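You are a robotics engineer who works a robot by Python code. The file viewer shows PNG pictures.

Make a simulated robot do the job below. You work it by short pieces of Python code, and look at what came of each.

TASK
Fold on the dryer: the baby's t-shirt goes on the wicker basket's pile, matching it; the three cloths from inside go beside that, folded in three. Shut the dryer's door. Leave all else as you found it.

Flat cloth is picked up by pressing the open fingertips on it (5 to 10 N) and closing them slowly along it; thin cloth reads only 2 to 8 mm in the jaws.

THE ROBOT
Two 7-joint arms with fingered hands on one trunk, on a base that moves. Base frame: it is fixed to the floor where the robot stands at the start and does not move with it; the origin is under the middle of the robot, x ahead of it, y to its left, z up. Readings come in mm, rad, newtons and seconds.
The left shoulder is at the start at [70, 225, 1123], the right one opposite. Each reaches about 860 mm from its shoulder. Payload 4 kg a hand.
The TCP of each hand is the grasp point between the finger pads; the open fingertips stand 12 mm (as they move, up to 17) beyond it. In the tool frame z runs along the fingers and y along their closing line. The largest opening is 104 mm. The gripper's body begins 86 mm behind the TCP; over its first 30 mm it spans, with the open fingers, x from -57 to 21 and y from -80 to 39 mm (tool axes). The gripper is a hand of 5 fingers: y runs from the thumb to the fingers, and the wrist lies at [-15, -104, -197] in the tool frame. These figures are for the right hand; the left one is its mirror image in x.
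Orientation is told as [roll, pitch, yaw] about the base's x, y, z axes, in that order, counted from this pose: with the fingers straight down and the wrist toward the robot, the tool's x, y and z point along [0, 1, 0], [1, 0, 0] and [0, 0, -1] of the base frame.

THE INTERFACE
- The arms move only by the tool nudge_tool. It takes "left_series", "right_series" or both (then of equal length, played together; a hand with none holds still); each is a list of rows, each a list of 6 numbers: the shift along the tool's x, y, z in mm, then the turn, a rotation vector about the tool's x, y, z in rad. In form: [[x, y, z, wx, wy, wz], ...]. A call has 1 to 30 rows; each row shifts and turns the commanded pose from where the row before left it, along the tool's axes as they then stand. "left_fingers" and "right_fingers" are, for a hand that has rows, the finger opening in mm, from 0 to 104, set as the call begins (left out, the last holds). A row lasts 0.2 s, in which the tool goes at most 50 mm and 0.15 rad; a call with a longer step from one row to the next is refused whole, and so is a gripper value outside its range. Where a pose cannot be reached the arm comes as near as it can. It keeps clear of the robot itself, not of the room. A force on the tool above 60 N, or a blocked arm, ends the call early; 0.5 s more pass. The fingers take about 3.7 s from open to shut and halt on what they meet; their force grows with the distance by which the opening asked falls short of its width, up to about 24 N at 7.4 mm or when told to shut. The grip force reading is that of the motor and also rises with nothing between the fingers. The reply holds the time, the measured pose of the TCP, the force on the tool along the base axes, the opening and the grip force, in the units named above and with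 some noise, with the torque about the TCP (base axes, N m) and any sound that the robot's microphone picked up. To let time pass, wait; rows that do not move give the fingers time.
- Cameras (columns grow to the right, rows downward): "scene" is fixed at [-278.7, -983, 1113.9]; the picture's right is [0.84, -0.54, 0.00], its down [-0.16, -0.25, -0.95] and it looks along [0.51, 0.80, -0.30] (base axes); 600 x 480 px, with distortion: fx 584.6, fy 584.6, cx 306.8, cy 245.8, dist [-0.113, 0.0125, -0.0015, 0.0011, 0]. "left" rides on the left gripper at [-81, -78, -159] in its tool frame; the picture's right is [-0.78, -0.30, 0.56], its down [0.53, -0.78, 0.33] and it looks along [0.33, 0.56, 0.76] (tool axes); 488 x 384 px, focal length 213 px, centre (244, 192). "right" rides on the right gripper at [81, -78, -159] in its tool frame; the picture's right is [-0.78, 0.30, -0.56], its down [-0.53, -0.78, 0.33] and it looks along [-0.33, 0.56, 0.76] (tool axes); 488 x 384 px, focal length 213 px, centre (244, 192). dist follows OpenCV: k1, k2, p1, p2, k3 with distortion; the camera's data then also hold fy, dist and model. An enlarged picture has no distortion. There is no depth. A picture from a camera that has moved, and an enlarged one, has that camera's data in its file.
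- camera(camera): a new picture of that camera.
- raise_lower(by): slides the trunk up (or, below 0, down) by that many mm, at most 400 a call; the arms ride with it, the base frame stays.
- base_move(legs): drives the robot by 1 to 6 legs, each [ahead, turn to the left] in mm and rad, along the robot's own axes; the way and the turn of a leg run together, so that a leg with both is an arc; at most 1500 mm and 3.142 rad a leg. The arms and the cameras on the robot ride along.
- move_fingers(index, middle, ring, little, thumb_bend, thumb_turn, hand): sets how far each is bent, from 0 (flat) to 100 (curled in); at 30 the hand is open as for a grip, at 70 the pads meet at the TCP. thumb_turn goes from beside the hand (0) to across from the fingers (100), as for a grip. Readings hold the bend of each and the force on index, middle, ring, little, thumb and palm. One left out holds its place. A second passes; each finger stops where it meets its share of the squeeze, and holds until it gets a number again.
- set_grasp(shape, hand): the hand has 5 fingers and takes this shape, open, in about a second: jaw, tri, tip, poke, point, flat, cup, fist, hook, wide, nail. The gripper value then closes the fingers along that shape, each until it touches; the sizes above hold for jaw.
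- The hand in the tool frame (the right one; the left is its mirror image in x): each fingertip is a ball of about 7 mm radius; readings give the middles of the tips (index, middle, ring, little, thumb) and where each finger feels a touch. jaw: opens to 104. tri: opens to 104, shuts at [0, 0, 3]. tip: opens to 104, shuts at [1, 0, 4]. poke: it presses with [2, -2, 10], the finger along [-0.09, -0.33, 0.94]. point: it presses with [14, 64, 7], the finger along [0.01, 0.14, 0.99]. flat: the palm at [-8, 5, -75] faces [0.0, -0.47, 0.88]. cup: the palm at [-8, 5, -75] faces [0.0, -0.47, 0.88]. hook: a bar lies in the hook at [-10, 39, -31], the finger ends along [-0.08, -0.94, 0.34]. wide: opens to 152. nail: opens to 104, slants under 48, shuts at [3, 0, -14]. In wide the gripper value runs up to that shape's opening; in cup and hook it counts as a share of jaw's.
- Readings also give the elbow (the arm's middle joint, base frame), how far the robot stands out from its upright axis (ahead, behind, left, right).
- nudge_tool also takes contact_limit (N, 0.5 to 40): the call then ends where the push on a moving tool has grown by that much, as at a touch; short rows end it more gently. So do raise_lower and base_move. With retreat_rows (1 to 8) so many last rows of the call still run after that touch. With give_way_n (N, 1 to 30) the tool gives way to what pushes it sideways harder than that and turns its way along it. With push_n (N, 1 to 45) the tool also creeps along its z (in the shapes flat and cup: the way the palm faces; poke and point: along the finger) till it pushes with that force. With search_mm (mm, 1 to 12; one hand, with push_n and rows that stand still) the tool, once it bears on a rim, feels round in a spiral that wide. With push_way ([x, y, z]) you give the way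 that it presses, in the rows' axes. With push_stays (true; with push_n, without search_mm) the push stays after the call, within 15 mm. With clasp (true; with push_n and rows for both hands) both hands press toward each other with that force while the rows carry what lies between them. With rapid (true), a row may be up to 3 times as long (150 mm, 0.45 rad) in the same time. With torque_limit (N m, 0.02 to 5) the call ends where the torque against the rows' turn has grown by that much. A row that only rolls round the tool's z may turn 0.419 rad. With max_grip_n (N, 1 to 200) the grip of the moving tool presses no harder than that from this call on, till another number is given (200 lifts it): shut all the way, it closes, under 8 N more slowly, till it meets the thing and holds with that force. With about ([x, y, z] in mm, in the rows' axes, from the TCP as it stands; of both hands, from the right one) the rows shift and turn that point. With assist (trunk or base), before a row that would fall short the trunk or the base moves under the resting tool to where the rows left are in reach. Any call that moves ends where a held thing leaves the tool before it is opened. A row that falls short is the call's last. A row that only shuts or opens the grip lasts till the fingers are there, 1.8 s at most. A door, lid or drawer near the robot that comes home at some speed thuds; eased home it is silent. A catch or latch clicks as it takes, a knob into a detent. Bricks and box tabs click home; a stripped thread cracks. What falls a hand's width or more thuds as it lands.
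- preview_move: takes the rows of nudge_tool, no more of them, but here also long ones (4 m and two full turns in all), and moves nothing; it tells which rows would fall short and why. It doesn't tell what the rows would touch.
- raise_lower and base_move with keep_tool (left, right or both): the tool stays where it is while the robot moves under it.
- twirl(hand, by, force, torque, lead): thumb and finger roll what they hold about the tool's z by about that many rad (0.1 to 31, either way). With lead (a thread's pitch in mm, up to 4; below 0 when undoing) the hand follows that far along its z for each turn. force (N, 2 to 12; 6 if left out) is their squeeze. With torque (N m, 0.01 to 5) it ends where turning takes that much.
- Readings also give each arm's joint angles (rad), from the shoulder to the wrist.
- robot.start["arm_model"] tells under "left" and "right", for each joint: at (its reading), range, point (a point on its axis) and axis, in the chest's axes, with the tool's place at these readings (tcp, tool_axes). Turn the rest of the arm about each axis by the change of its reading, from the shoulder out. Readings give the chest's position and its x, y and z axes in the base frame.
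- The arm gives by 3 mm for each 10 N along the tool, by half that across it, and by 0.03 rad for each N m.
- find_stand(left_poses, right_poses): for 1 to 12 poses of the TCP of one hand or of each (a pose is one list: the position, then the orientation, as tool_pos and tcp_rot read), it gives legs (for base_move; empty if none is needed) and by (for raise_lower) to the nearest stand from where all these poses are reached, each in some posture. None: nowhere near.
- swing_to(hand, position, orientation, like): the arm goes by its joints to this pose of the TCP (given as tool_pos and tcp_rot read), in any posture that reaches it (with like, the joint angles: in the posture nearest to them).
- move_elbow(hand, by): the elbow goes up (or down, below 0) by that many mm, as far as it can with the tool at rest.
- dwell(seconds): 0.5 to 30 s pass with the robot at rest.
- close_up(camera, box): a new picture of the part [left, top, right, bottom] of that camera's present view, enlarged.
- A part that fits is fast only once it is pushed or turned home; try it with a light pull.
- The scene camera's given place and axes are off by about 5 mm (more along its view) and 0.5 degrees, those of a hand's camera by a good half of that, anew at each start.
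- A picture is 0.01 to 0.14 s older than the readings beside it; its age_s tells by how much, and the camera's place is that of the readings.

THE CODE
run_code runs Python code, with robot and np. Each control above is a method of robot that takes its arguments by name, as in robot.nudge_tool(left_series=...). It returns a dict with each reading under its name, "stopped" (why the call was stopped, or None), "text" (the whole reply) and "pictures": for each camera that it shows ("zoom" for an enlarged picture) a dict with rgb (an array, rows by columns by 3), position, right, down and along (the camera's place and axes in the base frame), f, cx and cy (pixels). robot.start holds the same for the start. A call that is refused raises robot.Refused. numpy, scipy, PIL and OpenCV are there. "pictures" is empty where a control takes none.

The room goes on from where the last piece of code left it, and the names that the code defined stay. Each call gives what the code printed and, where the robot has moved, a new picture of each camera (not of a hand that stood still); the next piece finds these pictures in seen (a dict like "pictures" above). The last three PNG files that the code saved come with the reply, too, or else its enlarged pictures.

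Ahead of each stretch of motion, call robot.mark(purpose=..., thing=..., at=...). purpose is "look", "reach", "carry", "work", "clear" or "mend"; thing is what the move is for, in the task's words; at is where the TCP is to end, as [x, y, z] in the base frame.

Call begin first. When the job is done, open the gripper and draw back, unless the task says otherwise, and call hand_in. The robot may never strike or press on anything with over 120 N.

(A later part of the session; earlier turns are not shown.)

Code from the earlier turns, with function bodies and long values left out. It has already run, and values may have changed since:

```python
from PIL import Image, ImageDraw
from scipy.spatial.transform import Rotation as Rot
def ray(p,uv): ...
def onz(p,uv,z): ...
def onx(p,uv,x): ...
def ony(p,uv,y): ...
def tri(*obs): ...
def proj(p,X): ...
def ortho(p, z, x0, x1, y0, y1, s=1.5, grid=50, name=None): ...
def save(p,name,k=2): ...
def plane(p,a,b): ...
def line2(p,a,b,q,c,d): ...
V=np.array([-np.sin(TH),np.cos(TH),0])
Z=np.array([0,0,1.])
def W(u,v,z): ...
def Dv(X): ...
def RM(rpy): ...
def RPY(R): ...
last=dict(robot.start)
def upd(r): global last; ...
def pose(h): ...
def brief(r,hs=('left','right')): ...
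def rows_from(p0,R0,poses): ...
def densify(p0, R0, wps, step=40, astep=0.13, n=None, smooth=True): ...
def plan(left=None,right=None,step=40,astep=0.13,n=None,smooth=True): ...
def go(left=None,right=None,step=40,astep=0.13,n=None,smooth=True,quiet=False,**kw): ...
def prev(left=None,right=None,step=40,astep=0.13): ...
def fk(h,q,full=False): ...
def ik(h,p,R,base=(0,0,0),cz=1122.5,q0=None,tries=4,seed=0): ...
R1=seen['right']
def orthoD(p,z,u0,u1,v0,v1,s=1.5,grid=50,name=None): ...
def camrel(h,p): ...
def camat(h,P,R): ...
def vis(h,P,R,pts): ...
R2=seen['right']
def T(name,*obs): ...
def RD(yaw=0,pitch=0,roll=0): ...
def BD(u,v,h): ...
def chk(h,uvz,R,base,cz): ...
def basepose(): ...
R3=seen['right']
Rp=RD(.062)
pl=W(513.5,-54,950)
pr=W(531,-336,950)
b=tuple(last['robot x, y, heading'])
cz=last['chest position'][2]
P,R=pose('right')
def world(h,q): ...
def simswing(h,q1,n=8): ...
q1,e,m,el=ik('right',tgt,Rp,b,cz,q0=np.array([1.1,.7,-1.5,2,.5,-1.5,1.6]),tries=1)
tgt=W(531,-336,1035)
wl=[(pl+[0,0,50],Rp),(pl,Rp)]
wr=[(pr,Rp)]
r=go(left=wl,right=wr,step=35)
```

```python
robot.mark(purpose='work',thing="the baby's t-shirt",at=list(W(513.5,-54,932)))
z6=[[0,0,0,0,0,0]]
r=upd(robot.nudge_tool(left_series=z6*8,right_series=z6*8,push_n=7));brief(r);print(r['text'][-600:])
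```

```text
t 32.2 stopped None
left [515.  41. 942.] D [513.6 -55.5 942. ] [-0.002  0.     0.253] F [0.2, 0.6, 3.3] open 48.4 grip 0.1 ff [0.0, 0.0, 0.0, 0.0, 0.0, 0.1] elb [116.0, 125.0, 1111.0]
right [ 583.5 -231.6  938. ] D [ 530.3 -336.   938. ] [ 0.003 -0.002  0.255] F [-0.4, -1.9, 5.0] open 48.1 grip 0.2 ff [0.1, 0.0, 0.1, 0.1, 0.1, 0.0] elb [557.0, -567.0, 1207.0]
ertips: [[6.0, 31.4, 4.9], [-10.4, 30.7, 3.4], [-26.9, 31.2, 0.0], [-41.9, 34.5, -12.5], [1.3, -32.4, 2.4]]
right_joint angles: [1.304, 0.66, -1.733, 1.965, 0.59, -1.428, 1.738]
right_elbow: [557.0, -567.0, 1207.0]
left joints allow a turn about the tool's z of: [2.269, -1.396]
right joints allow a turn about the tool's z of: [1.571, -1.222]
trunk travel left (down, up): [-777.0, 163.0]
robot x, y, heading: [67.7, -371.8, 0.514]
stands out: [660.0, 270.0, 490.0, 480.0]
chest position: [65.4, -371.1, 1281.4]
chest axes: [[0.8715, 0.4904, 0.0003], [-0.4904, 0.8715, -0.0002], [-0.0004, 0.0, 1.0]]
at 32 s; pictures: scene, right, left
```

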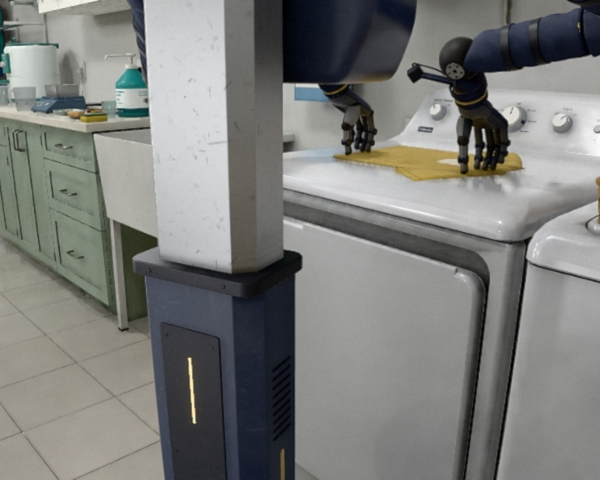

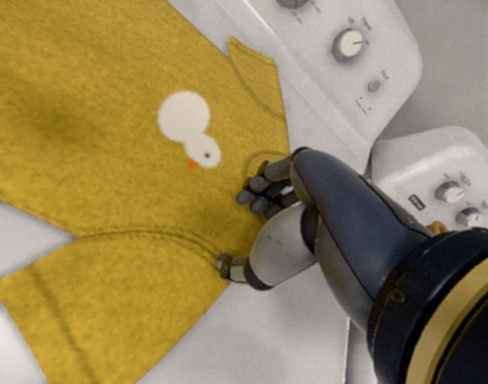

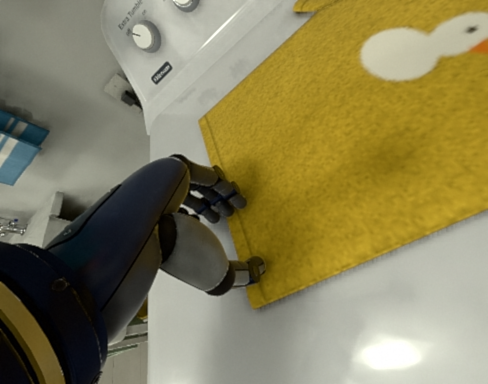

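```python
r=upd(robot.nudge_tool(left_series=z6*10,right_series=z6*10,push_n=9));brief(r);print(r['text'])
```

```text
t 34.7 stopped None
left [514.9  40.8 937.6] D [513.5 -55.6 937.6] [ 0.    -0.007  0.253] F [-0.8, 1.1, 7.7] open 47.2 grip 0.1 ff [0.0, 0.0, 0.0, 0.0, 0.1, 0.1] elb [115.0, 123.0, 1108.0]
right [ 583.5 -231.2  937.7] D [ 530.3 -335.6  937.7] [ 0.    -0.007  0.253] F [-0.6, -2.4, 9.8] open 48.8 grip 0.1 ff [0.0, 0.0, 0.0, 0.0, 0.0, 0.1] elb [557.0, -565.0, 1206.0]
time: 34.7
left_tool_pos: [514.9, 40.8, 937.6]
left_tcp_rot: [0.0, -0.007, 0.253]
left_wrist_force: [-0.8, 1.1, 7.7]
left_mean force: [-0.45, 0.87, 6.46]
left_moment: [-0.07, 0.07, -0.12]
left_opening: 47.2
left_grip_force: 0.1
left_shape: jaw
left_bend: [51.0, 52.0, 51.0, 52.0, 51.0, 100.0]
left_finger forces: [0.0, 0.0, 0.0, 0.0, 0.1, 0.1]
left_fingertips: [[-6.4, 30.7, 5.0], [11.2, 31.3, 3.5], [26.5, 32.1, -0.3], [42.1, 33.8, -11.7], [0.1, -31.6, 2.5]]
left_joint angles: [0.857, 0.635, -1.038, 1.696, 0.632, -1.159, 0.677]
left_elbow: [115.0, 123.0, 1108.0]
right_tool_pos: [583.5, -231.2, 937.7]
right_tcp_rot: [0.0, -0.007, 0.253]
right_wrist_force: [-0.6, -2.4, 9.8]
right_mean force: [-0.4, -1.69, 8.33]
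right_moment: [0.41, -0.23, 0.19]
right_opening: 48.8
right_grip_force: 0.1
right_shape: jaw
right_bend: [52.0, 52.0, 52.0, 52.0, 50.0, 100.0]
right_finger forces: [0.0, 0.0, 0.0, 0.0, 0.0, 0.1]
right_fingertips: [[6.0, 31.4, 4.9], [-10.4, 30.7, 3.4], [-26.9, 31.2, 0.0], [-41.9, 34.5, -12.5], [-0.3, -32.6, 2.6]]
right_joint angles: [1.302, 0.654, -1.735, 1.962, 0.585, -1.429, 1.738]
right_elbow: [557.0, -565.0, 1206.0]
left joints allow a turn about the tool's z of: [2.269, -1.396]
right joints allow a turn about the tool's z of: [1.571, -1.222]
trunk travel left (down, up): [-777.0, 163.0]
robot x, y, heading: [67.7, -371.8, 0.514]
stands out: [660.0, 270.0, 490.0, 480.0]
chest position: [64.3, -371.7, 1281.4]
chest axes: [[0.8715, 0.4903, 0.0014], [-0.4903, 0.8715, -0.0001], [-0.0013, -0.0006, 1.0]]
at 35 s; pictures: scene, left
```

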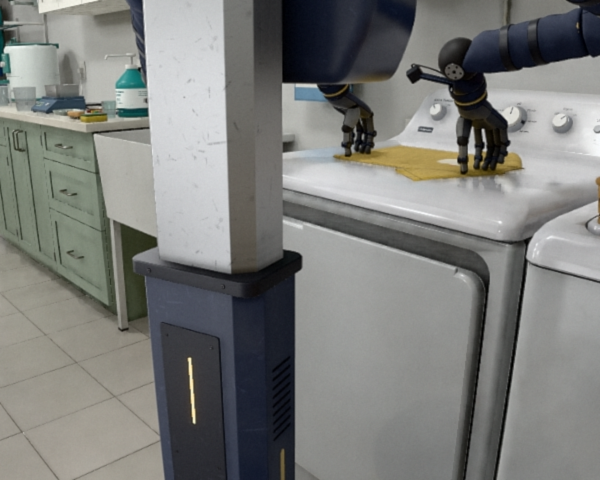

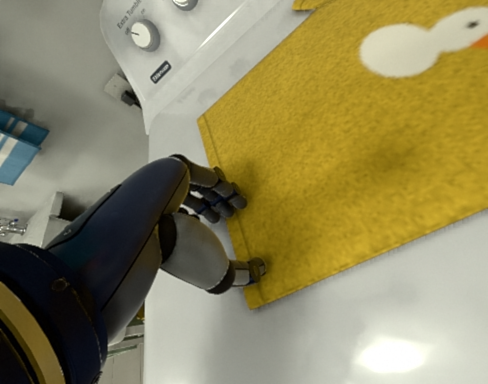

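```python
r=upd(robot.nudge_tool(left_series=z6*10,right_series=z6*10,push_n=8,left_fingers=0,right_fingers=0));brief(r)
print(r['left_fingertips'],r['right_fingertips'])
a=robot.close_up(camera='left',box=[170,150,330,310])['pictures']['zoom']
b_=robot.close_up(camera='right',box=[160,140,320,300])['pictures']['zoom']
c=robot.close_up(camera='scene',box=[320,100,540,200])['pictures']['zoom']
```

```text
t 39.3 stopped None
left [514.7  39.9 937.9] D [513.1 -56.5 937.9] [-0.002 -0.003  0.253] F [-1.5, -0.3, 8.0] open 0.0 grip 24.2 ff [0.0, 0.0, 0.0, 0.0, 0.1, 0.0] elb [115.0, 123.0, 1108.0]
right [ 583.  -231.5  938.8] D [ 529.8 -335.9  938.8] [ 0.    -0.002  0.255] F [-0.9, -1.7, 8.5] open 0.0 grip 23.5 ff [0.0, 0.0, 0.0, 0.0, 0.1, 0.1] elb [557.0, -566.0, 1206.0]
[[-5.6, 5.0, 5.4], [10.7, 3.3, 3.6], [27.0, -0.2, 1.5], [42.7, 2.0, -12.0], [1.5, -10.2, 4.2]] [[7.0, 2.8, 3.9], [-8.4, 4.7, 4.5], [-27.5, -0.1, 0.8], [-43.1, 2.0, -11.7], [0.2, -10.1, 3.5]]
at 39 s; pictures: scene, right, left, 040_zoom.png, 041_zoom.png, 042_zoom.png
```

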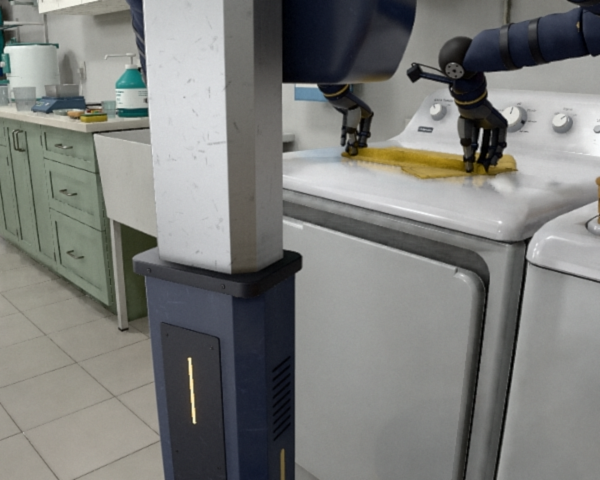

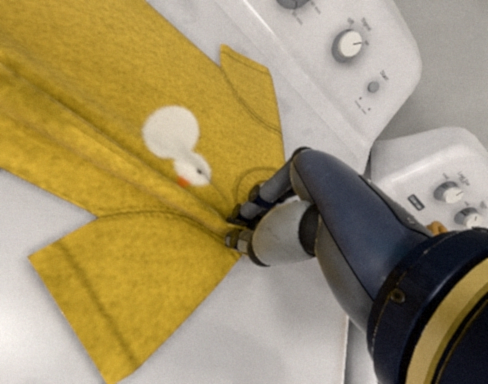

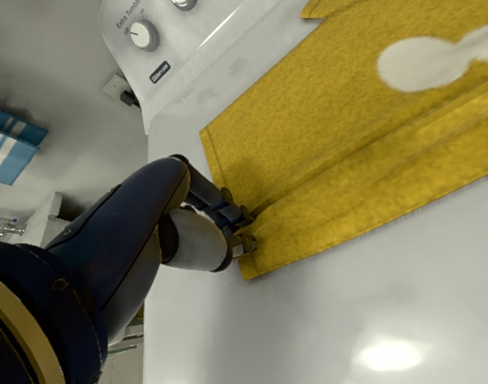

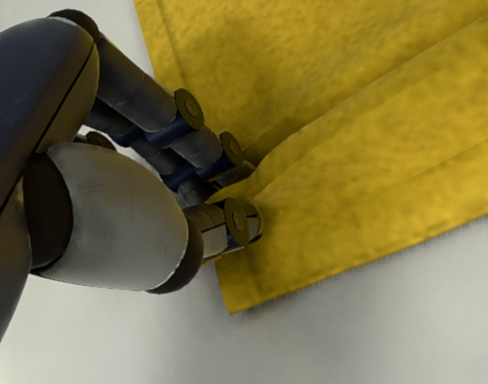

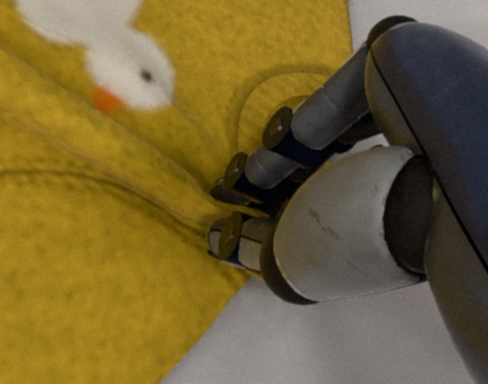

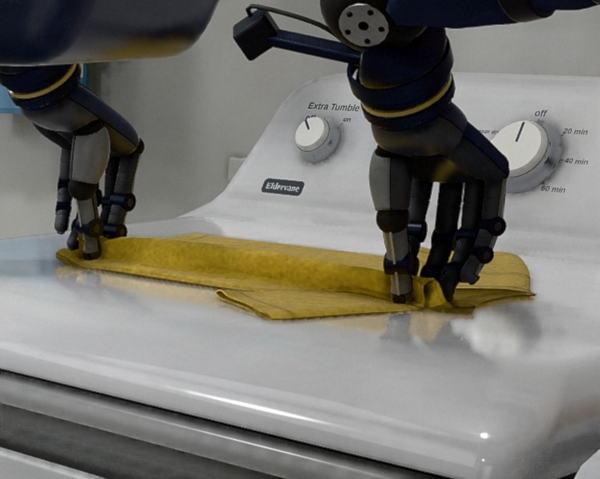

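```python
A0=W(np.cos(.062),np.sin(.062),0)
PL,_=pose('left');PR,_=pose('right')
robot.mark(purpose='work',thing="the baby's t-shirt",at=list(PL+A0*40+Z*110))
r=go(left=[(PL+Z*30,Rp),(PL+A0*40+Z*110,Rp)],right=[(PR+Z*30,Rp),(PR+A0*40+Z*110,Rp)],step=18)
c=robot.close_up(camera='scene',box=[300,30,550,220])['pictures']['zoom']
```

```text
t 41.7 stopped None
left [ 554.4   50.4 1043.8] D [ 554.1  -53.5 1043.8] [-0.002  0.002  0.246] F [-0.3, -0.1, 1.9] open 0.0 grip 24.4 ff [0.0, 0.0, 0.0, 0.0, 0.0, 0.1] elb [164.0, 126.0, 1154.0]
right [ 621.7 -222.5 1044.9] D [ 569.5 -334.2 1044.9] [-0.004  0.002  0.246] F [-0.4, -1.2, -0.5] open 0.0 grip 24.3 ff [0.0, 0.0, 0.0, 0.1, 0.0, 0.0] elb [565.0, -569.0, 1259.0]
at 42 s; pictures: scene, right, left, 045_zoom.png
```

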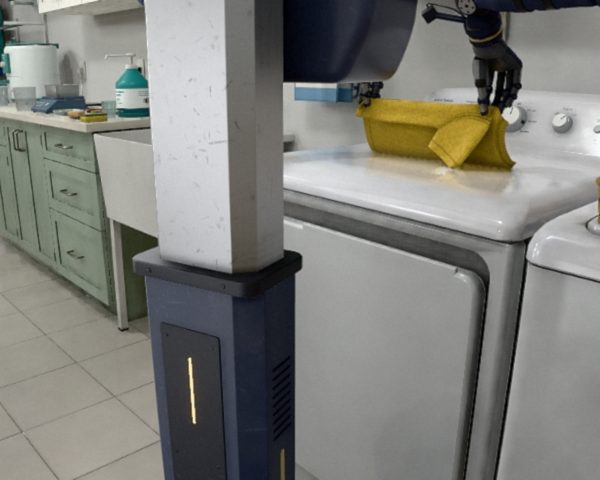

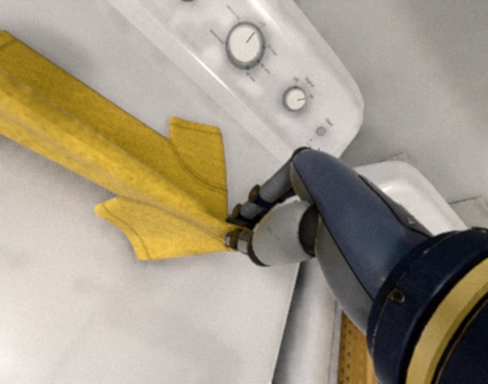

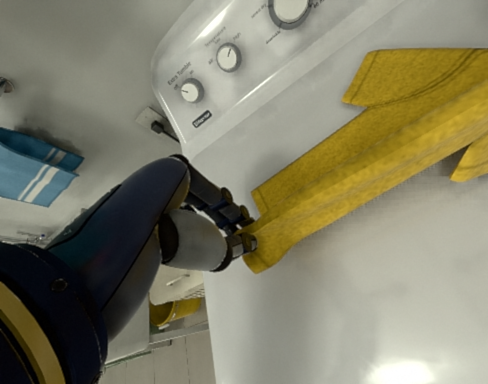

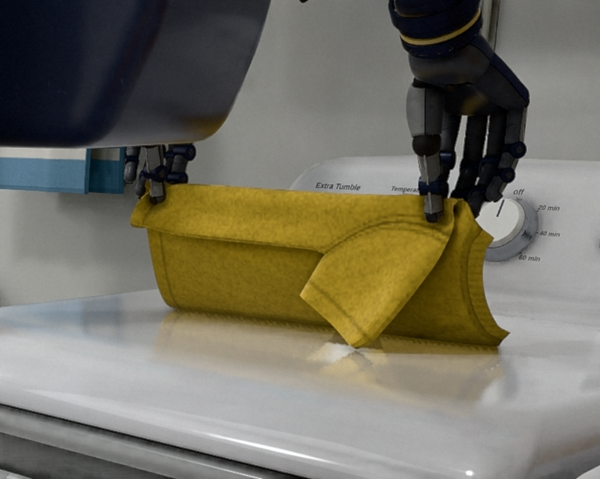

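```python
ROT=0.7;C=np.array([597,-240.])
def SP(a,b,h,rot=None,c=None):
    rot=ROT if rot is None else rot;c=C if c is None else c
    q=c+a*np.array([np.cos(rot),np.sin(rot)])+b*np.array([np.sin(rot),-np.cos(rot)])
    return W(q[0],q[1],934+h)
PL,_=pose('left');PR,_=pose('right');print(np.linalg.norm(PL-PR))
M0=(PL+PR)/2;hw=141
def pair(M,rot,pitch=0):
    bb=W(np.sin(rot),-np.cos(rot),0);return (M-bb*hw,RD(rot,pitch)),(M+bb*hw,RD(rot,pitch))
keys=[(M0+Z*90+A0*10,.1),(M0+Z*150-V*30,.3),(SP(-70,-14,292),.55),(SP(-95,-14,290),ROT),(SP(-60,-14,262),ROT),(SP(30,-14,190),ROT),(SP(105,-14,128),ROT)]
wl=[pair(*k)[0] for k in keys];wr=[pair(*k)[1] for k in keys]
def plan2(keys,step=25,astep=.08):
    # both hands as one rigid bar: keys (middle, rot, pitch)
    K=np.array([np.r_[k[0],k[1],k[2] if len(k)>2 else 0] for k in keys])
    d=np.diff(K,axis=0);c=np.r_[0,np.cumsum(np.maximum(np.maximum((np.linalg.norm(d[:,:3],axis=1)+hw*abs(d[:,3]))/step,np.hypot(d[:,3],d[:,4])/astep),1e-3))]
    n=int(np.ceil(c[-1]));t=np.linspace(0,c[-1],n+1)
    Q=np.stack([np.interp(t,c,K[:,j]) for j in range(5)],1);Q[1:-1]=.25*Q[:-2]+.5*Q[1:-1]+.25*Q[2:]
    ps=[pair(q[:3],q[3],q[4]) for q in Q[1:]]
    return {'left_series':rows_from(*pose('left'),[p[0] for p in ps]),'right_series':rows_from(*pose('right'),[p[1] for p in ps])}
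s=plan2([(M0,.062)]+keys,step=28);print(len(s['left_series']))
r=robot.preview_move(**s);print(r['text'][:600])
```

```text
281.0781208134137
22
every row is in reach
left fingertips at the last pose, as now bent (base frame): [[585.0, 55.0, 1057.0], [570.0, 64.0, 1058.0], [556.0, 72.0, 1061.0], [544.0, 83.0, 1074.0], [571.0, 47.0, 1058.0]]
right fingertips at the last pose, as now bent (base frame): [[793.0, -117.0, 1059.0], [806.0, -126.0, 1058.0], [817.0, -141.0, 1062.0], [831.0, -150.0, 1075.0], [790.0, -132.0, 1059.0]]
at 42 s; pictures: scene
```

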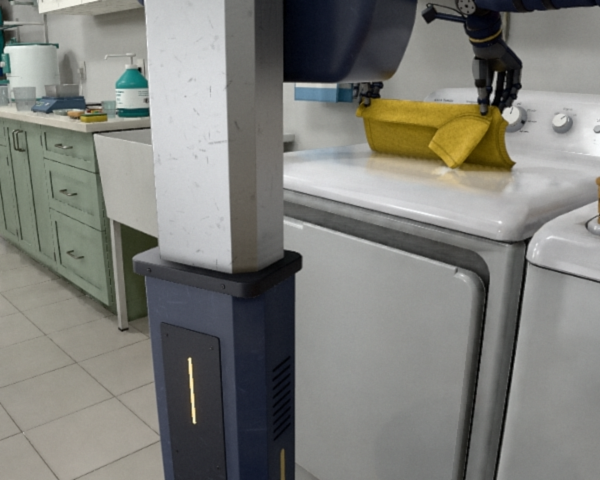

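```python
robot.mark(purpose='work',thing="the baby's t-shirt",at=list(wl[3][0]))
s=plan2([(M0,.062)]+keys[:4],step=25)
r=upd(robot.nudge_tool(**s));brief(r);print(r['left_joint angles'],r['right_joint angles'])
c=robot.close_up(camera='scene',box=[300,0,580,220])['pictures']['zoom']
```

```text
t 46.0 stopped None
left [ 449.8 -100.9 1223.9] D [ 423.2 -182.8 1223.9] [0.004 0.002 0.885] F [0.7, 0.8, 1.1] open 0.0 grip 23.9 ff [0.0, 0.1, 0.0, 0.0, 0.1, 0.0] elb [234.0, 97.0, 1355.0]
right [ 669.5 -279.3 1224.5] D [ 605.9 -398.9 1224.5] [ 0.    -0.003  0.883] F [-1.6, 0.7, 0.6] open 0.0 grip 23.7 ff [0.0, 0.0, 0.0, 0.1, 0.0, 0.0] elb [542.0, -655.0, 1319.0]
[1.787, 0.368, -1.337, 1.986, 1.257, -2.012, 1.84] [1.719, 0.944, -1.335, 1.785, 1.429, -1.323, 0.497]
at 46 s; pictures: scene, right, left, 050_zoom.png
```

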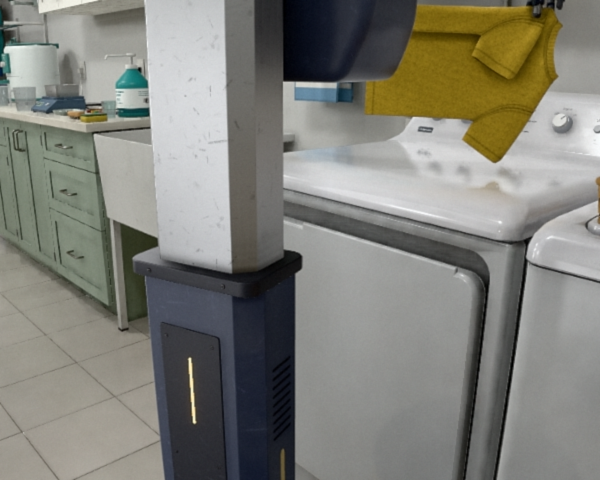

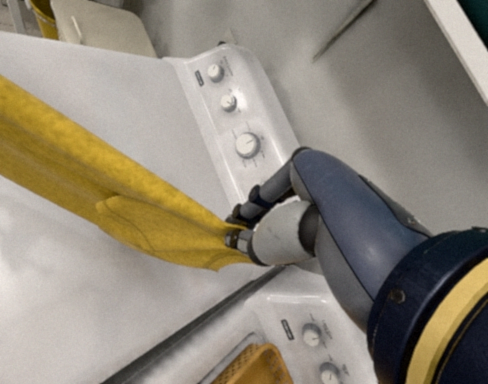

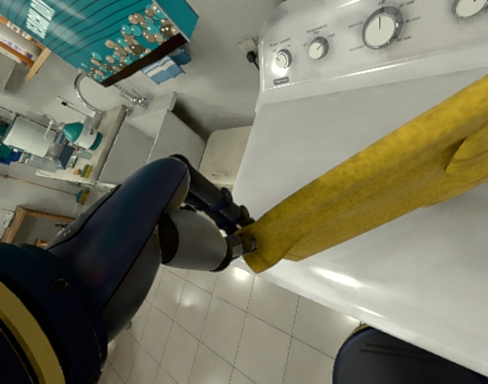

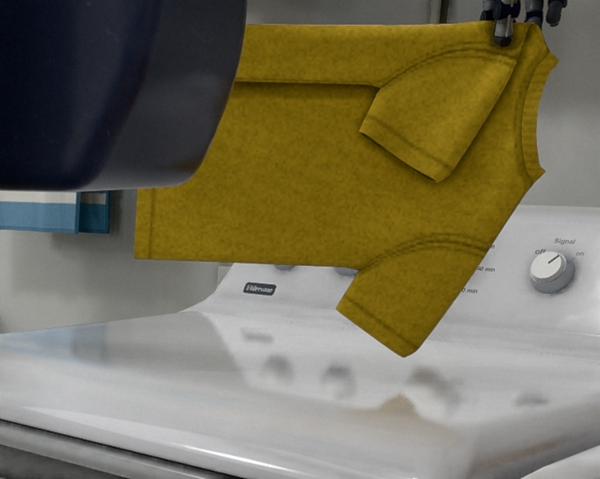

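```python
def toS(X,rot=None,c=None):
    rot=ROT if rot is None else rot;c=C if c is None else c
    d=Dv(X);q=d[:2]-c
    return np.array([q@[np.cos(rot),np.sin(rot)],q@[np.sin(rot),-np.cos(rot)],d[2]-923])
def ona(p,uv,a):
    o,d=ray(p,uv);n=W(np.cos(ROT),np.sin(ROT),0);t=((SP(a,0,0)-o)@n)/(d@n);return o+t*d
for nm,uv,a in [('sleeve tip',(408,357),-95),('side hem',(134,259),-95),('armpit',(361,268),-95),('collar far',(545,174),-95),('collar near',(558,58),-95),('top',(350,24),-95),('near sleeve tip',(437,181),-130),('near flap',(300,83),-130),('thumb',(505,45),-105)]:
    print(nm,toS(ona(c,uv,a)).round())
print(toS(pose('left')[0]),toS(pose('right')[0]))
```

```text
sleeve tip [-95.  73.  13.]
side hem [ -95. -183.  100.]
armpit [-95.  23.  94.]
collar far [-95. 174. 176.]
collar near [-95. 173. 271.]
top [-95.  -3. 300.]
near sleeve tip [-130.   75.  171.]
near flap [-130.  -46.  251.]
thumb [-105.  125.  281.]
[ -96.057 -155.742  300.9  ] [-95.556 127.268 301.5  ]
at 46 s; pictures: none, as the robot has not moved
```

```python
M0=(pose('left')[0]+pose('right')[0])/2
robot.mark(purpose='work',thing="the baby's t-shirt",at=list(pair(SP(105,-14,128),ROT)[0][0]))
s=plan2([(M0,ROT),(SP(-55,-14,264),ROT),(SP(35,-14,188),ROT),(SP(108,-14,126),ROT)],step=20)
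r=upd(robot.nudge_tool(**s));brief(r);print(r['left_joint angles'],r['right_joint angles'])
c=robot.close_up(camera='scene',box=[330,40,580,220])['pictures']['zoom']
```

```text
t 49.5 stopped None
left [ 580.2   58.  1059.9] D [ 580.9  -50.9 1059.9] [0.002 0.    0.89 ] F [-0.4, 1.5, 2.5] open 0.0 grip 23.5 ff [0.0, 0.1, 0.0, 0.0, 0.1, 0.0] elb [223.0, 117.0, 1293.0]
right [ 797.2 -120.5 1058.9] D [ 760.9 -266.6 1058.9] [0.    0.007 0.892] F [0.0, -1.2, 0.4] open 0.0 grip 23.7 ff [0.1, 0.1, 0.1, 0.0, 0.0, 0.0] elb [558.0, -460.0, 1252.0]
[1.614, 0.442, -1.712, 1.466, 0.974, -1.372, 1.501] [1.464, 0.349, -1.41, 0.843, 1.337, -0.962, 0.127]
at 50 s; pictures: scene, right, left, 053_zoom.png
```

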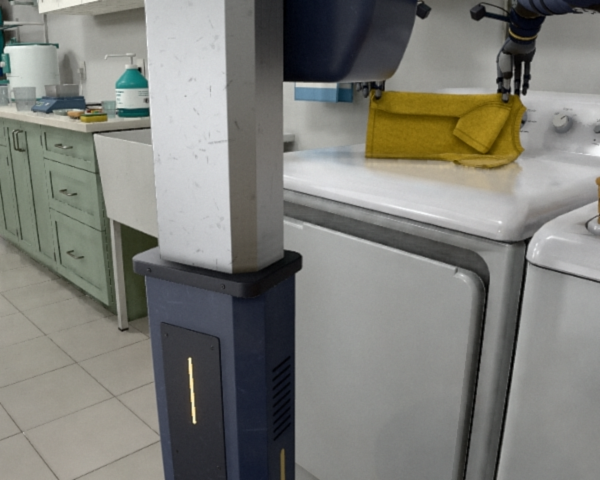

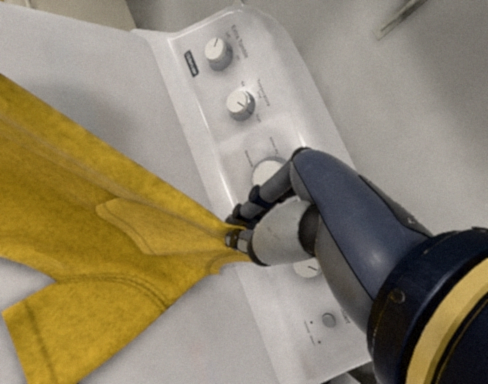

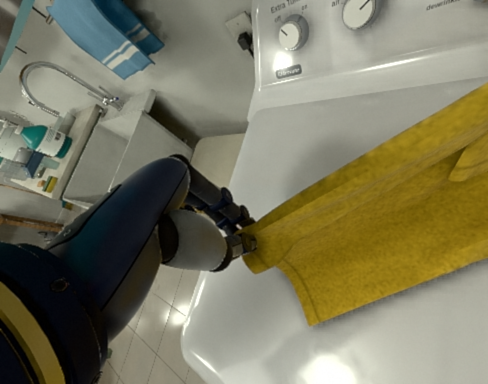

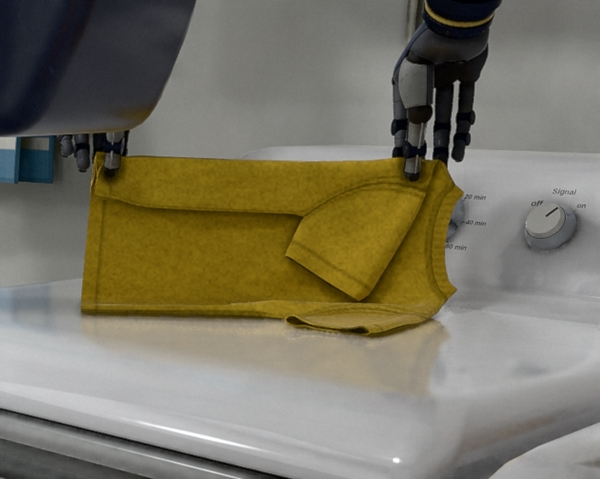

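```python
Lc=seen['left'];Rc=seen['right']
print('hem corner',toS(onz(Lc,(310,326),927)),'edge',toS(onz(Lc,(487,255),927)))
print('edge R',toS(onz(Rc,(0,257),927)),'armpit',toS(onz(Rc,(55,279),927)),'sleeve low',toS(onz(Rc,(2,311),927)))
X,e=tri((Lc,(310,326)),(c,(81,313)));print(toS(X),e)
for nm,uv,a in [('near sleeve tip',(361,301),80),('near sleeve low',(286,254),70),('near flap',(200,212),80)]:
    print(nm,toS(ona(c,uv,a)).round())
X,e=tri((Rc,(96,205)),(c,(286,254)),(Lc,(449,179)));print('near sleeve low',toS(X),e)
X,e=tri((Rc,(150,254)),(c,(361,301)));print('near sleeve tip',toS(X),e)
```

```text
hem corner [  23.664 -182.939    4.   ] edge [28.204  4.114  4.   ]
edge R [ 22.732 -30.153   4.   ] armpit [21.771 17.578  4.   ] sleeve low [-12.943   0.212   4.   ]
[  23.494 -183.745   -1.956] [1.3, 1.3]
near sleeve tip [80. 81.  5.]
near sleeve low [70.  7. 49.]
near flap [ 80. -74.  86.]
near sleeve low [91.751 10.815 48.091] [1.6, 1.5, 2.8]
near sleeve tip [79.869 83.142  5.169] [1.8, 1.8]
at 50 s; pictures: none, as the robot has not moved
```

```python
M0=(pose('left')[0]+pose('right')[0])/2
kk=[(M0,ROT,0),(SP(68,-14,102),ROT,-.2),(SP(18,-14,64),ROT,-.4),(SP(-35,-14,31),ROT,-.5),(SP(-75,-14,10),ROT,-.5)]
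r=robot.preview_move(**plan2(kk,step=16));print(r['text'][:400])
assert 'every row is in reach' in r['text']
robot.mark(purpose='work',thing="the baby's t-shirt",at=list(pair(kk[-1][0],ROT)[0][0]))
r=upd(robot.nudge_tool(**plan2(kk[:3],step=16)));brief(r);print(r['left_joint angles'],r['right_joint angles'])
c=robot.close_up(camera='scene',box=[330,60,550,220])['pictures']['zoom']
```

```text
every row is in reach
left fingertips at the last pose, as now bent (base frame): [[473.0, -84.0, 942.0], [459.0, -74.0, 942.0], [443.0, -68.0, 943.0], [428.0, -62.0, 955.0], [460.0, -90.0, 936.0]]
right fingertips at the last pose, as now bent (base frame): [[680.0, -255.0, 942.0], [694.0, -263.0, 942.0], [704.0, -279.0, 943.0], [713.0, -293.0, 955.0], [678.0, -268.0, 935.0]]
t 52.7 stopped None
left [521.9 -13.3 998.4] D [ 510.3 -110.1  998.4] [-0.005 -0.405  0.885] F [0.4, 0.8, 2.3] open 0.0 grip 24.5 ff [0.0, 0.0, 0.0, 0.0, 0.1, 0.0] elb [238.0, 103.0, 1251.0]
right [ 741.4 -190.6  997.9] D [ 693.  -325.1  997.9] [ 0.003 -0.401  0.883] F [-0.4, -1.6, 0.3] open 0.0 grip 24.2 ff [0.0, 0.1, 0.0, 0.1, 0.0, 0.0] elb [538.0, -624.0, 1182.0]
[1.492, 0.375, -1.946, 1.885, 0.408, -1.681, 2.065] [1.119, 0.817, -1.367, 1.602, 0.565, -0.55, 0.829]
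at 53 s; pictures: scene, right, left, 057_zoom.png
```

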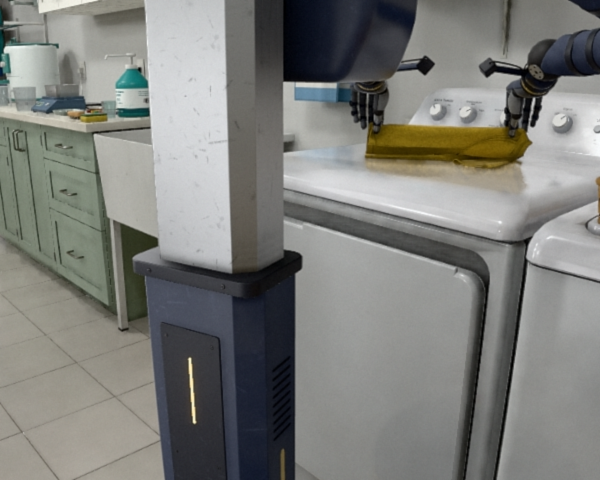

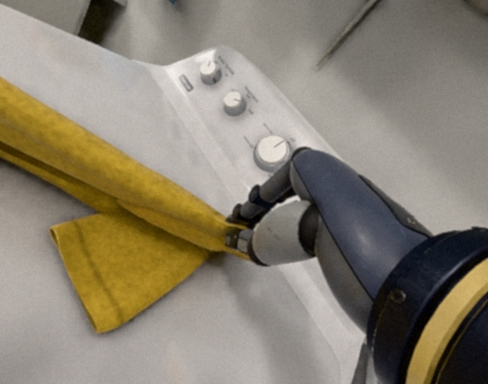

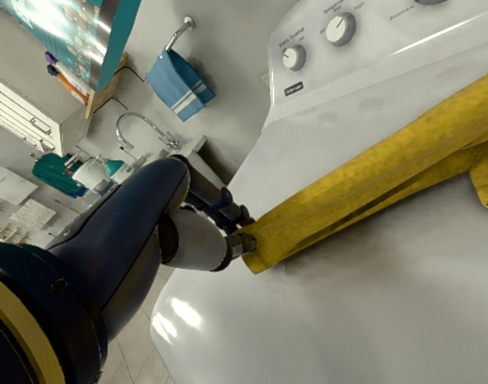

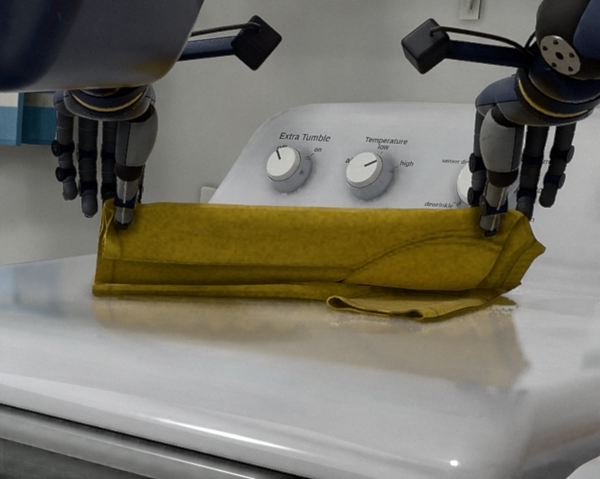

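```python
M0=(pose('left')[0]+pose('right')[0])/2
r=upd(robot.nudge_tool(**plan2([(M0,ROT,-.4),(SP(-30,-14,35),ROT,-.5),(SP(-58,-14,22),ROT,-.5),(SP(-75,-14,10),ROT,-.5)],step=14)));brief(r);print(r['left_joint angles'],r['right_joint angles'])
c=robot.close_up(camera='scene',box=[330,80,550,220])['pictures']['zoom']
```

```text
t 55.4 stopped None
left [464.8 -84.5 943.9] D [ 441.  -169.4  943.9] [ 0.    -0.494  0.887] F [0.4, 1.4, 3.0] open 0.0 grip 23.9 ff [0.0, 0.0, 0.0, 0.1, 0.0, 0.1] elb [266.0, 57.0, 1193.0]
right [ 682.3 -263.6  944.1] D [ 621.4 -385.9  944.1] [-0.002 -0.499  0.885] F [0.2, -1.0, 0.1] open 0.0 grip 24.3 ff [0.0, 0.0, 0.0, 0.0, 0.1, 0.1] elb [479.0, -704.0, 1136.0]
[1.323, 0.204, -2.063, 1.951, 0.262, -1.967, 2.269] [0.668, 1.0, -1.114, 1.85, 0.061, -0.463, 1.11]
at 55 s; pictures: scene, right, left, 060_zoom.png
```

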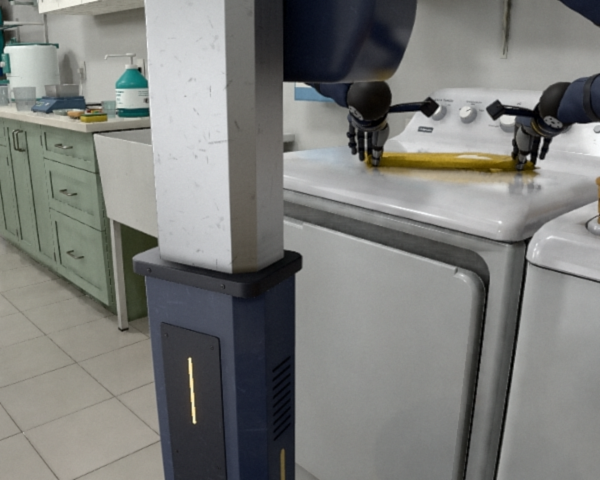

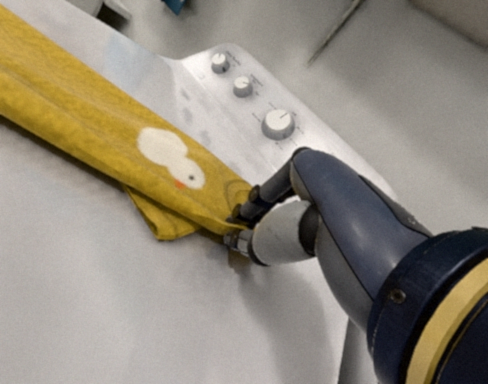

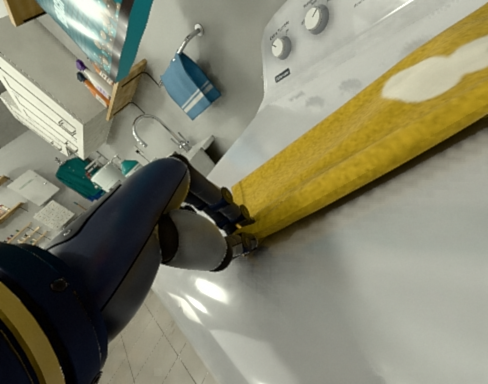

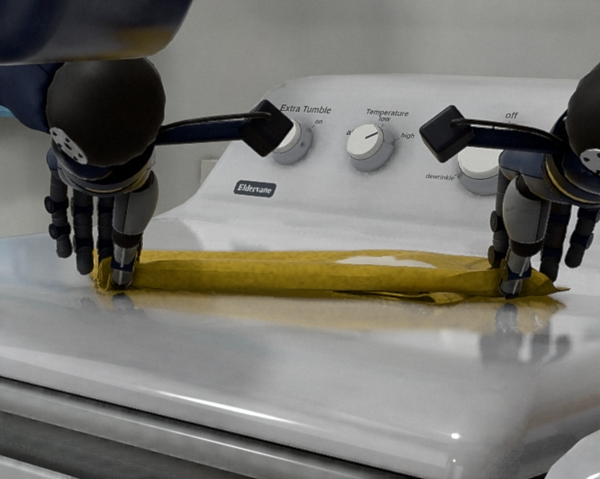

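```python
Lc=seen['left'];Rc=seen['right']
def orthoS(p,z,a0,a1,b0,b1,s=2,grid=50,name=None,rot=None,c=None):
    rot=ROT if rot is None else rot;c=C if c is None else c
    q=dict(p);M=np.array([W(np.cos(rot),np.sin(rot),0),W(-np.sin(rot),np.cos(rot),0),Z])
    for k in('position','right','down','along'): q[k]=M@(np.array(p[k])-(W(c[0],c[1],0) if k=='position' else 0))
    return ortho(q,z,a0,a1,-b1,-b0,s,grid,name)
X,e=tri((Rc,(159,239)),(c,(436,303)));print('sleeve tip',toS(X),e, toS(onz(Rc,(159,239),926)))
X,e=tri((Rc,(191,178)),(Lc,(484,52)));print('eye?',toS(X),e)
Image.fromarray(np.vstack([orthoS(Lc,938,-150,150,-230,230),orthoS(Rc,938,-150,150,-230,230)])).save('a.png')
a=robot.close_up(camera='left',box=[190,160,310,280])['pictures']['zoom'];b_=robot.close_up(camera='right',box=[110,140,290,290])['pictures']['zoom']
Image.fromarray(np.hstack([a['rgb'],b_['rgb']])).resize((1464,576)).save('b.png')
```

```text
sleeve tip [-101.352   67.757   -5.144] [2.0, 2.0] [-109.264   68.187    3.   ]
eye? [-26.858  69.912  13.096] [1.6, 1.6]
at 55 s; pictures: a.png, b.png
```

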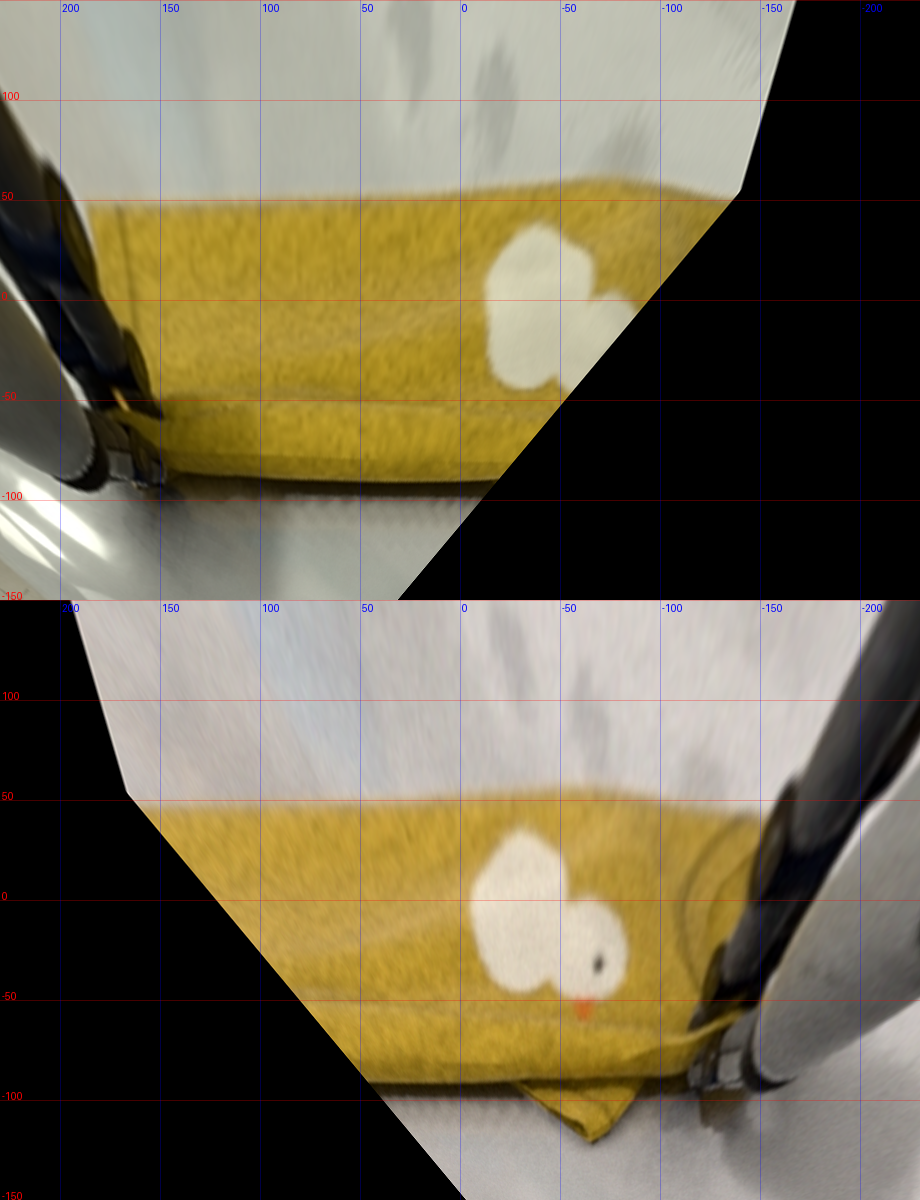

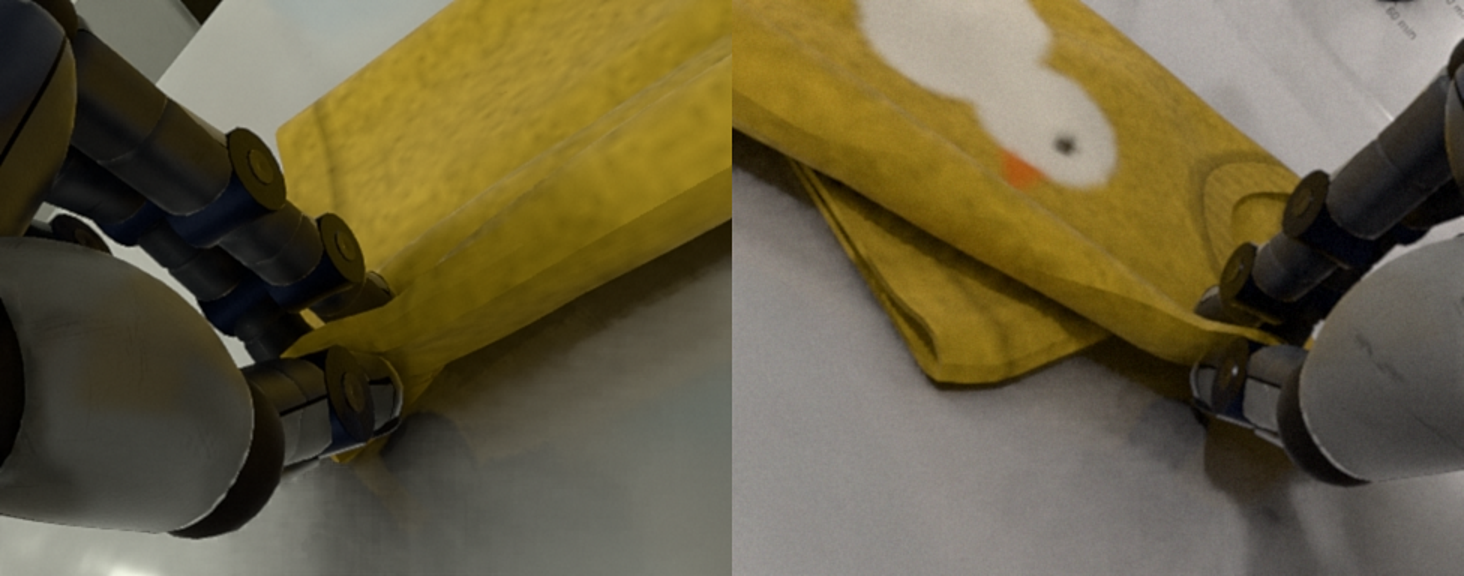

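```python
def crop(p,box,k=6):
    im=Image.fromarray(p['rgb']).crop(box);im=im.resize((im.width*k,im.height*k),Image.BICUBIC);D=ImageDraw.Draw(im,'RGBA')
    for x in range((box[0]//10+1)*10,box[2],10): D.line([((x-box[0]+.5)*k,0),((x-box[0]+.5)*k,8)],fill=(255,0,0,255));D.text(((x-box[0]+.5)*k+2,8),str(x),fill=(255,0,0,255))
    for y in range((box[1]//10+1)*10,box[3],10): D.line([(0,(y-box[1]+.5)*k),(8,(y-box[1]+.5)*k)],fill=(255,0,0,255));D.text((10,(y-box[1]+.5)*k-4),str(y),fill=(255,0,0,255))
    return im
crop(R3,(280,310,390,384),8).save('a.png')
ims=[]
for z in (945,960):
    ims.append(np.hstack([orthoD(p,z,300,560,-940,-680,1.8,20) for p in (R1,R2,R3)]))
Image.fromarray(np.vstack(ims)).save('b.png')
```

```text
at 55 s; pictures: a.png, b.png
```

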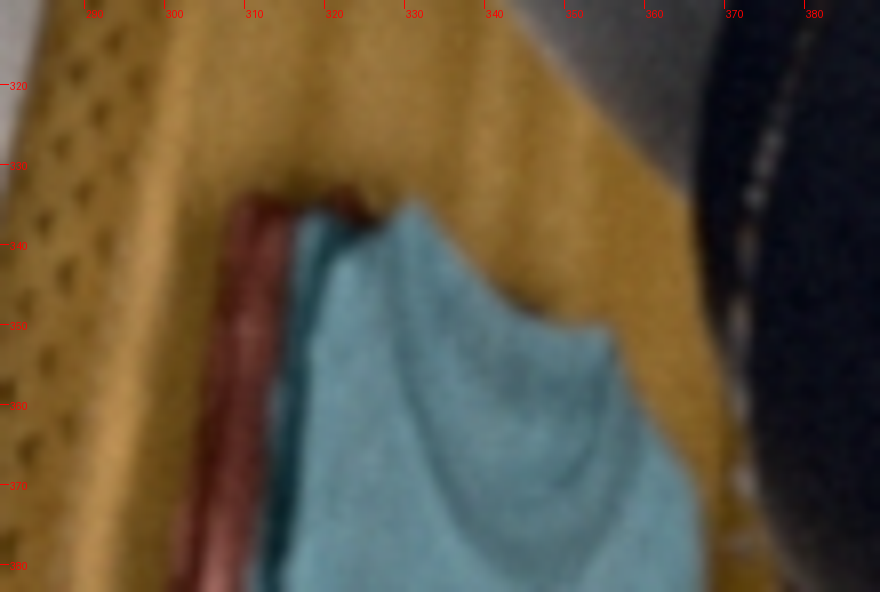

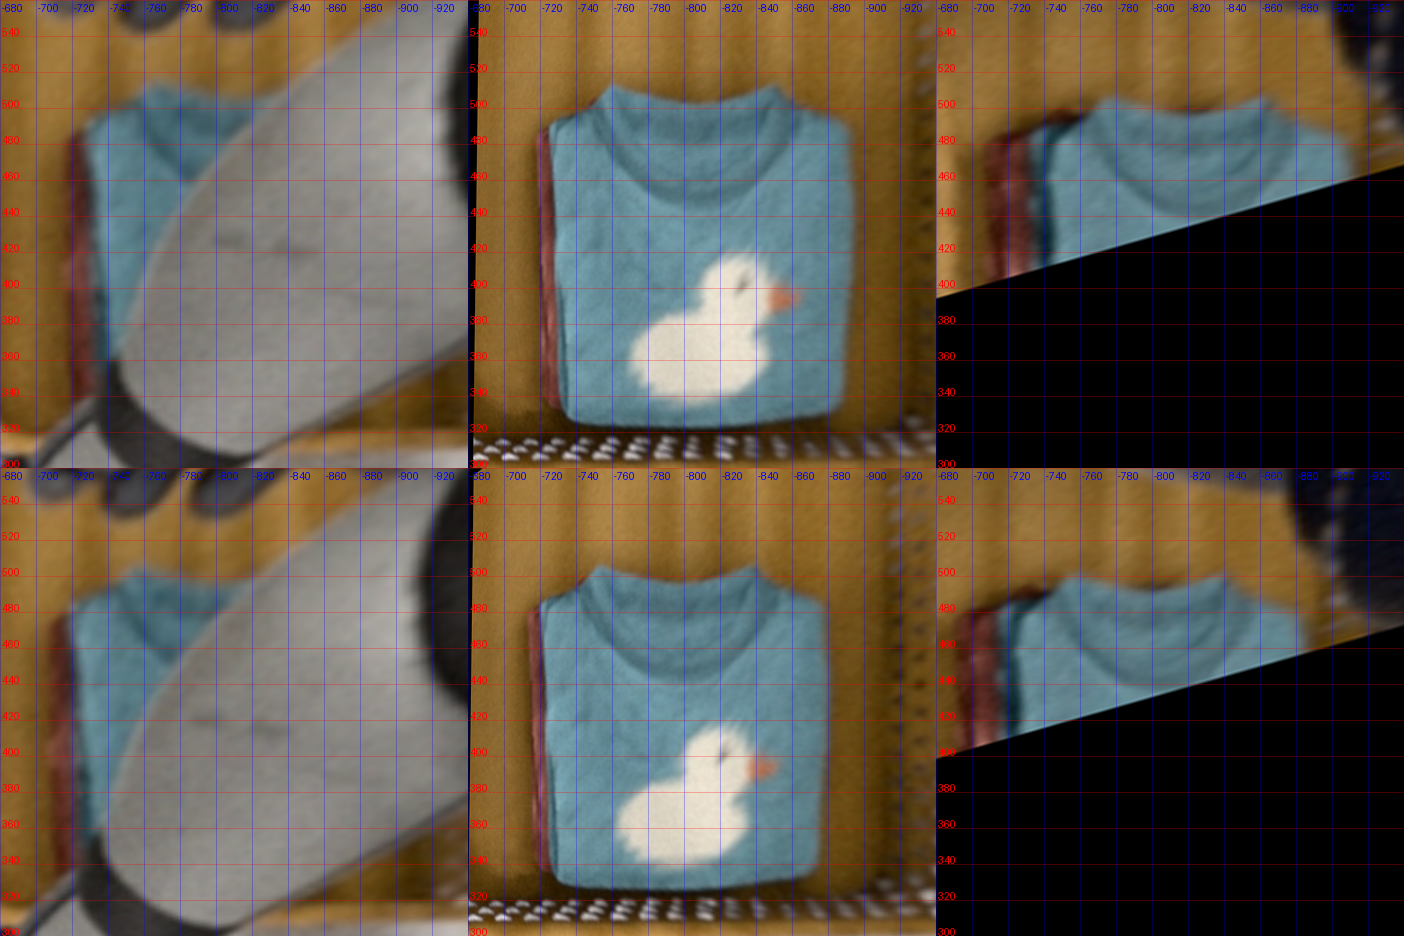

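```python
M0=(pose('left')[0]+pose('right')[0])/2
kk=[(M0,ROT,-.5),(SP(-50,-14,45),ROT,-.5),(SP(10,-14,108),ROT,-.35),(SP(55,-14,140),ROT,-.25),(SP(92,-14,143),ROT,-.2)]
r=robot.preview_move(**plan2(kk,step=20));print(r['text'][:100])
assert 'every row is in reach' in r['text']
robot.mark(purpose='mend',thing="the baby's t-shirt",at=list(pair(kk[-1][0],ROT)[0][0]))
r=upd(robot.nudge_tool(**plan2(kk,step=20)));brief(r)
c=robot.close_up(camera='scene',box=[330,40,580,220])['pictures']['zoom']
```

```text
every row is in reach
left fingertips at the last pose, as now bent (base frame): [[576.0, 45.0, 107
t 58.4 stopped None
left [ 568.1   44.1 1078.2] D [ 566.4  -62.3 1078.2] [-0.002 -0.202  0.892] F [0.6, 1.2, 1.8] open 0.0 grip 23.9 ff [0.0, 0.1, 0.0, 0.0, 0.0, 0.0] elb [217.0, 122.0, 1296.0]
right [ 786.3 -133.7 1077.8] D [ 747.7 -277.6 1077.8] [ 0.    -0.208  0.894] F [0.8, -2.1, 2.0] open 0.0 grip 24.3 ff [0.1, 0.0, 0.0, 0.1, 0.0, 0.0] elb [566.0, -530.0, 1244.0]
at 59 s; pictures: scene, right, left, 066_zoom.png
```

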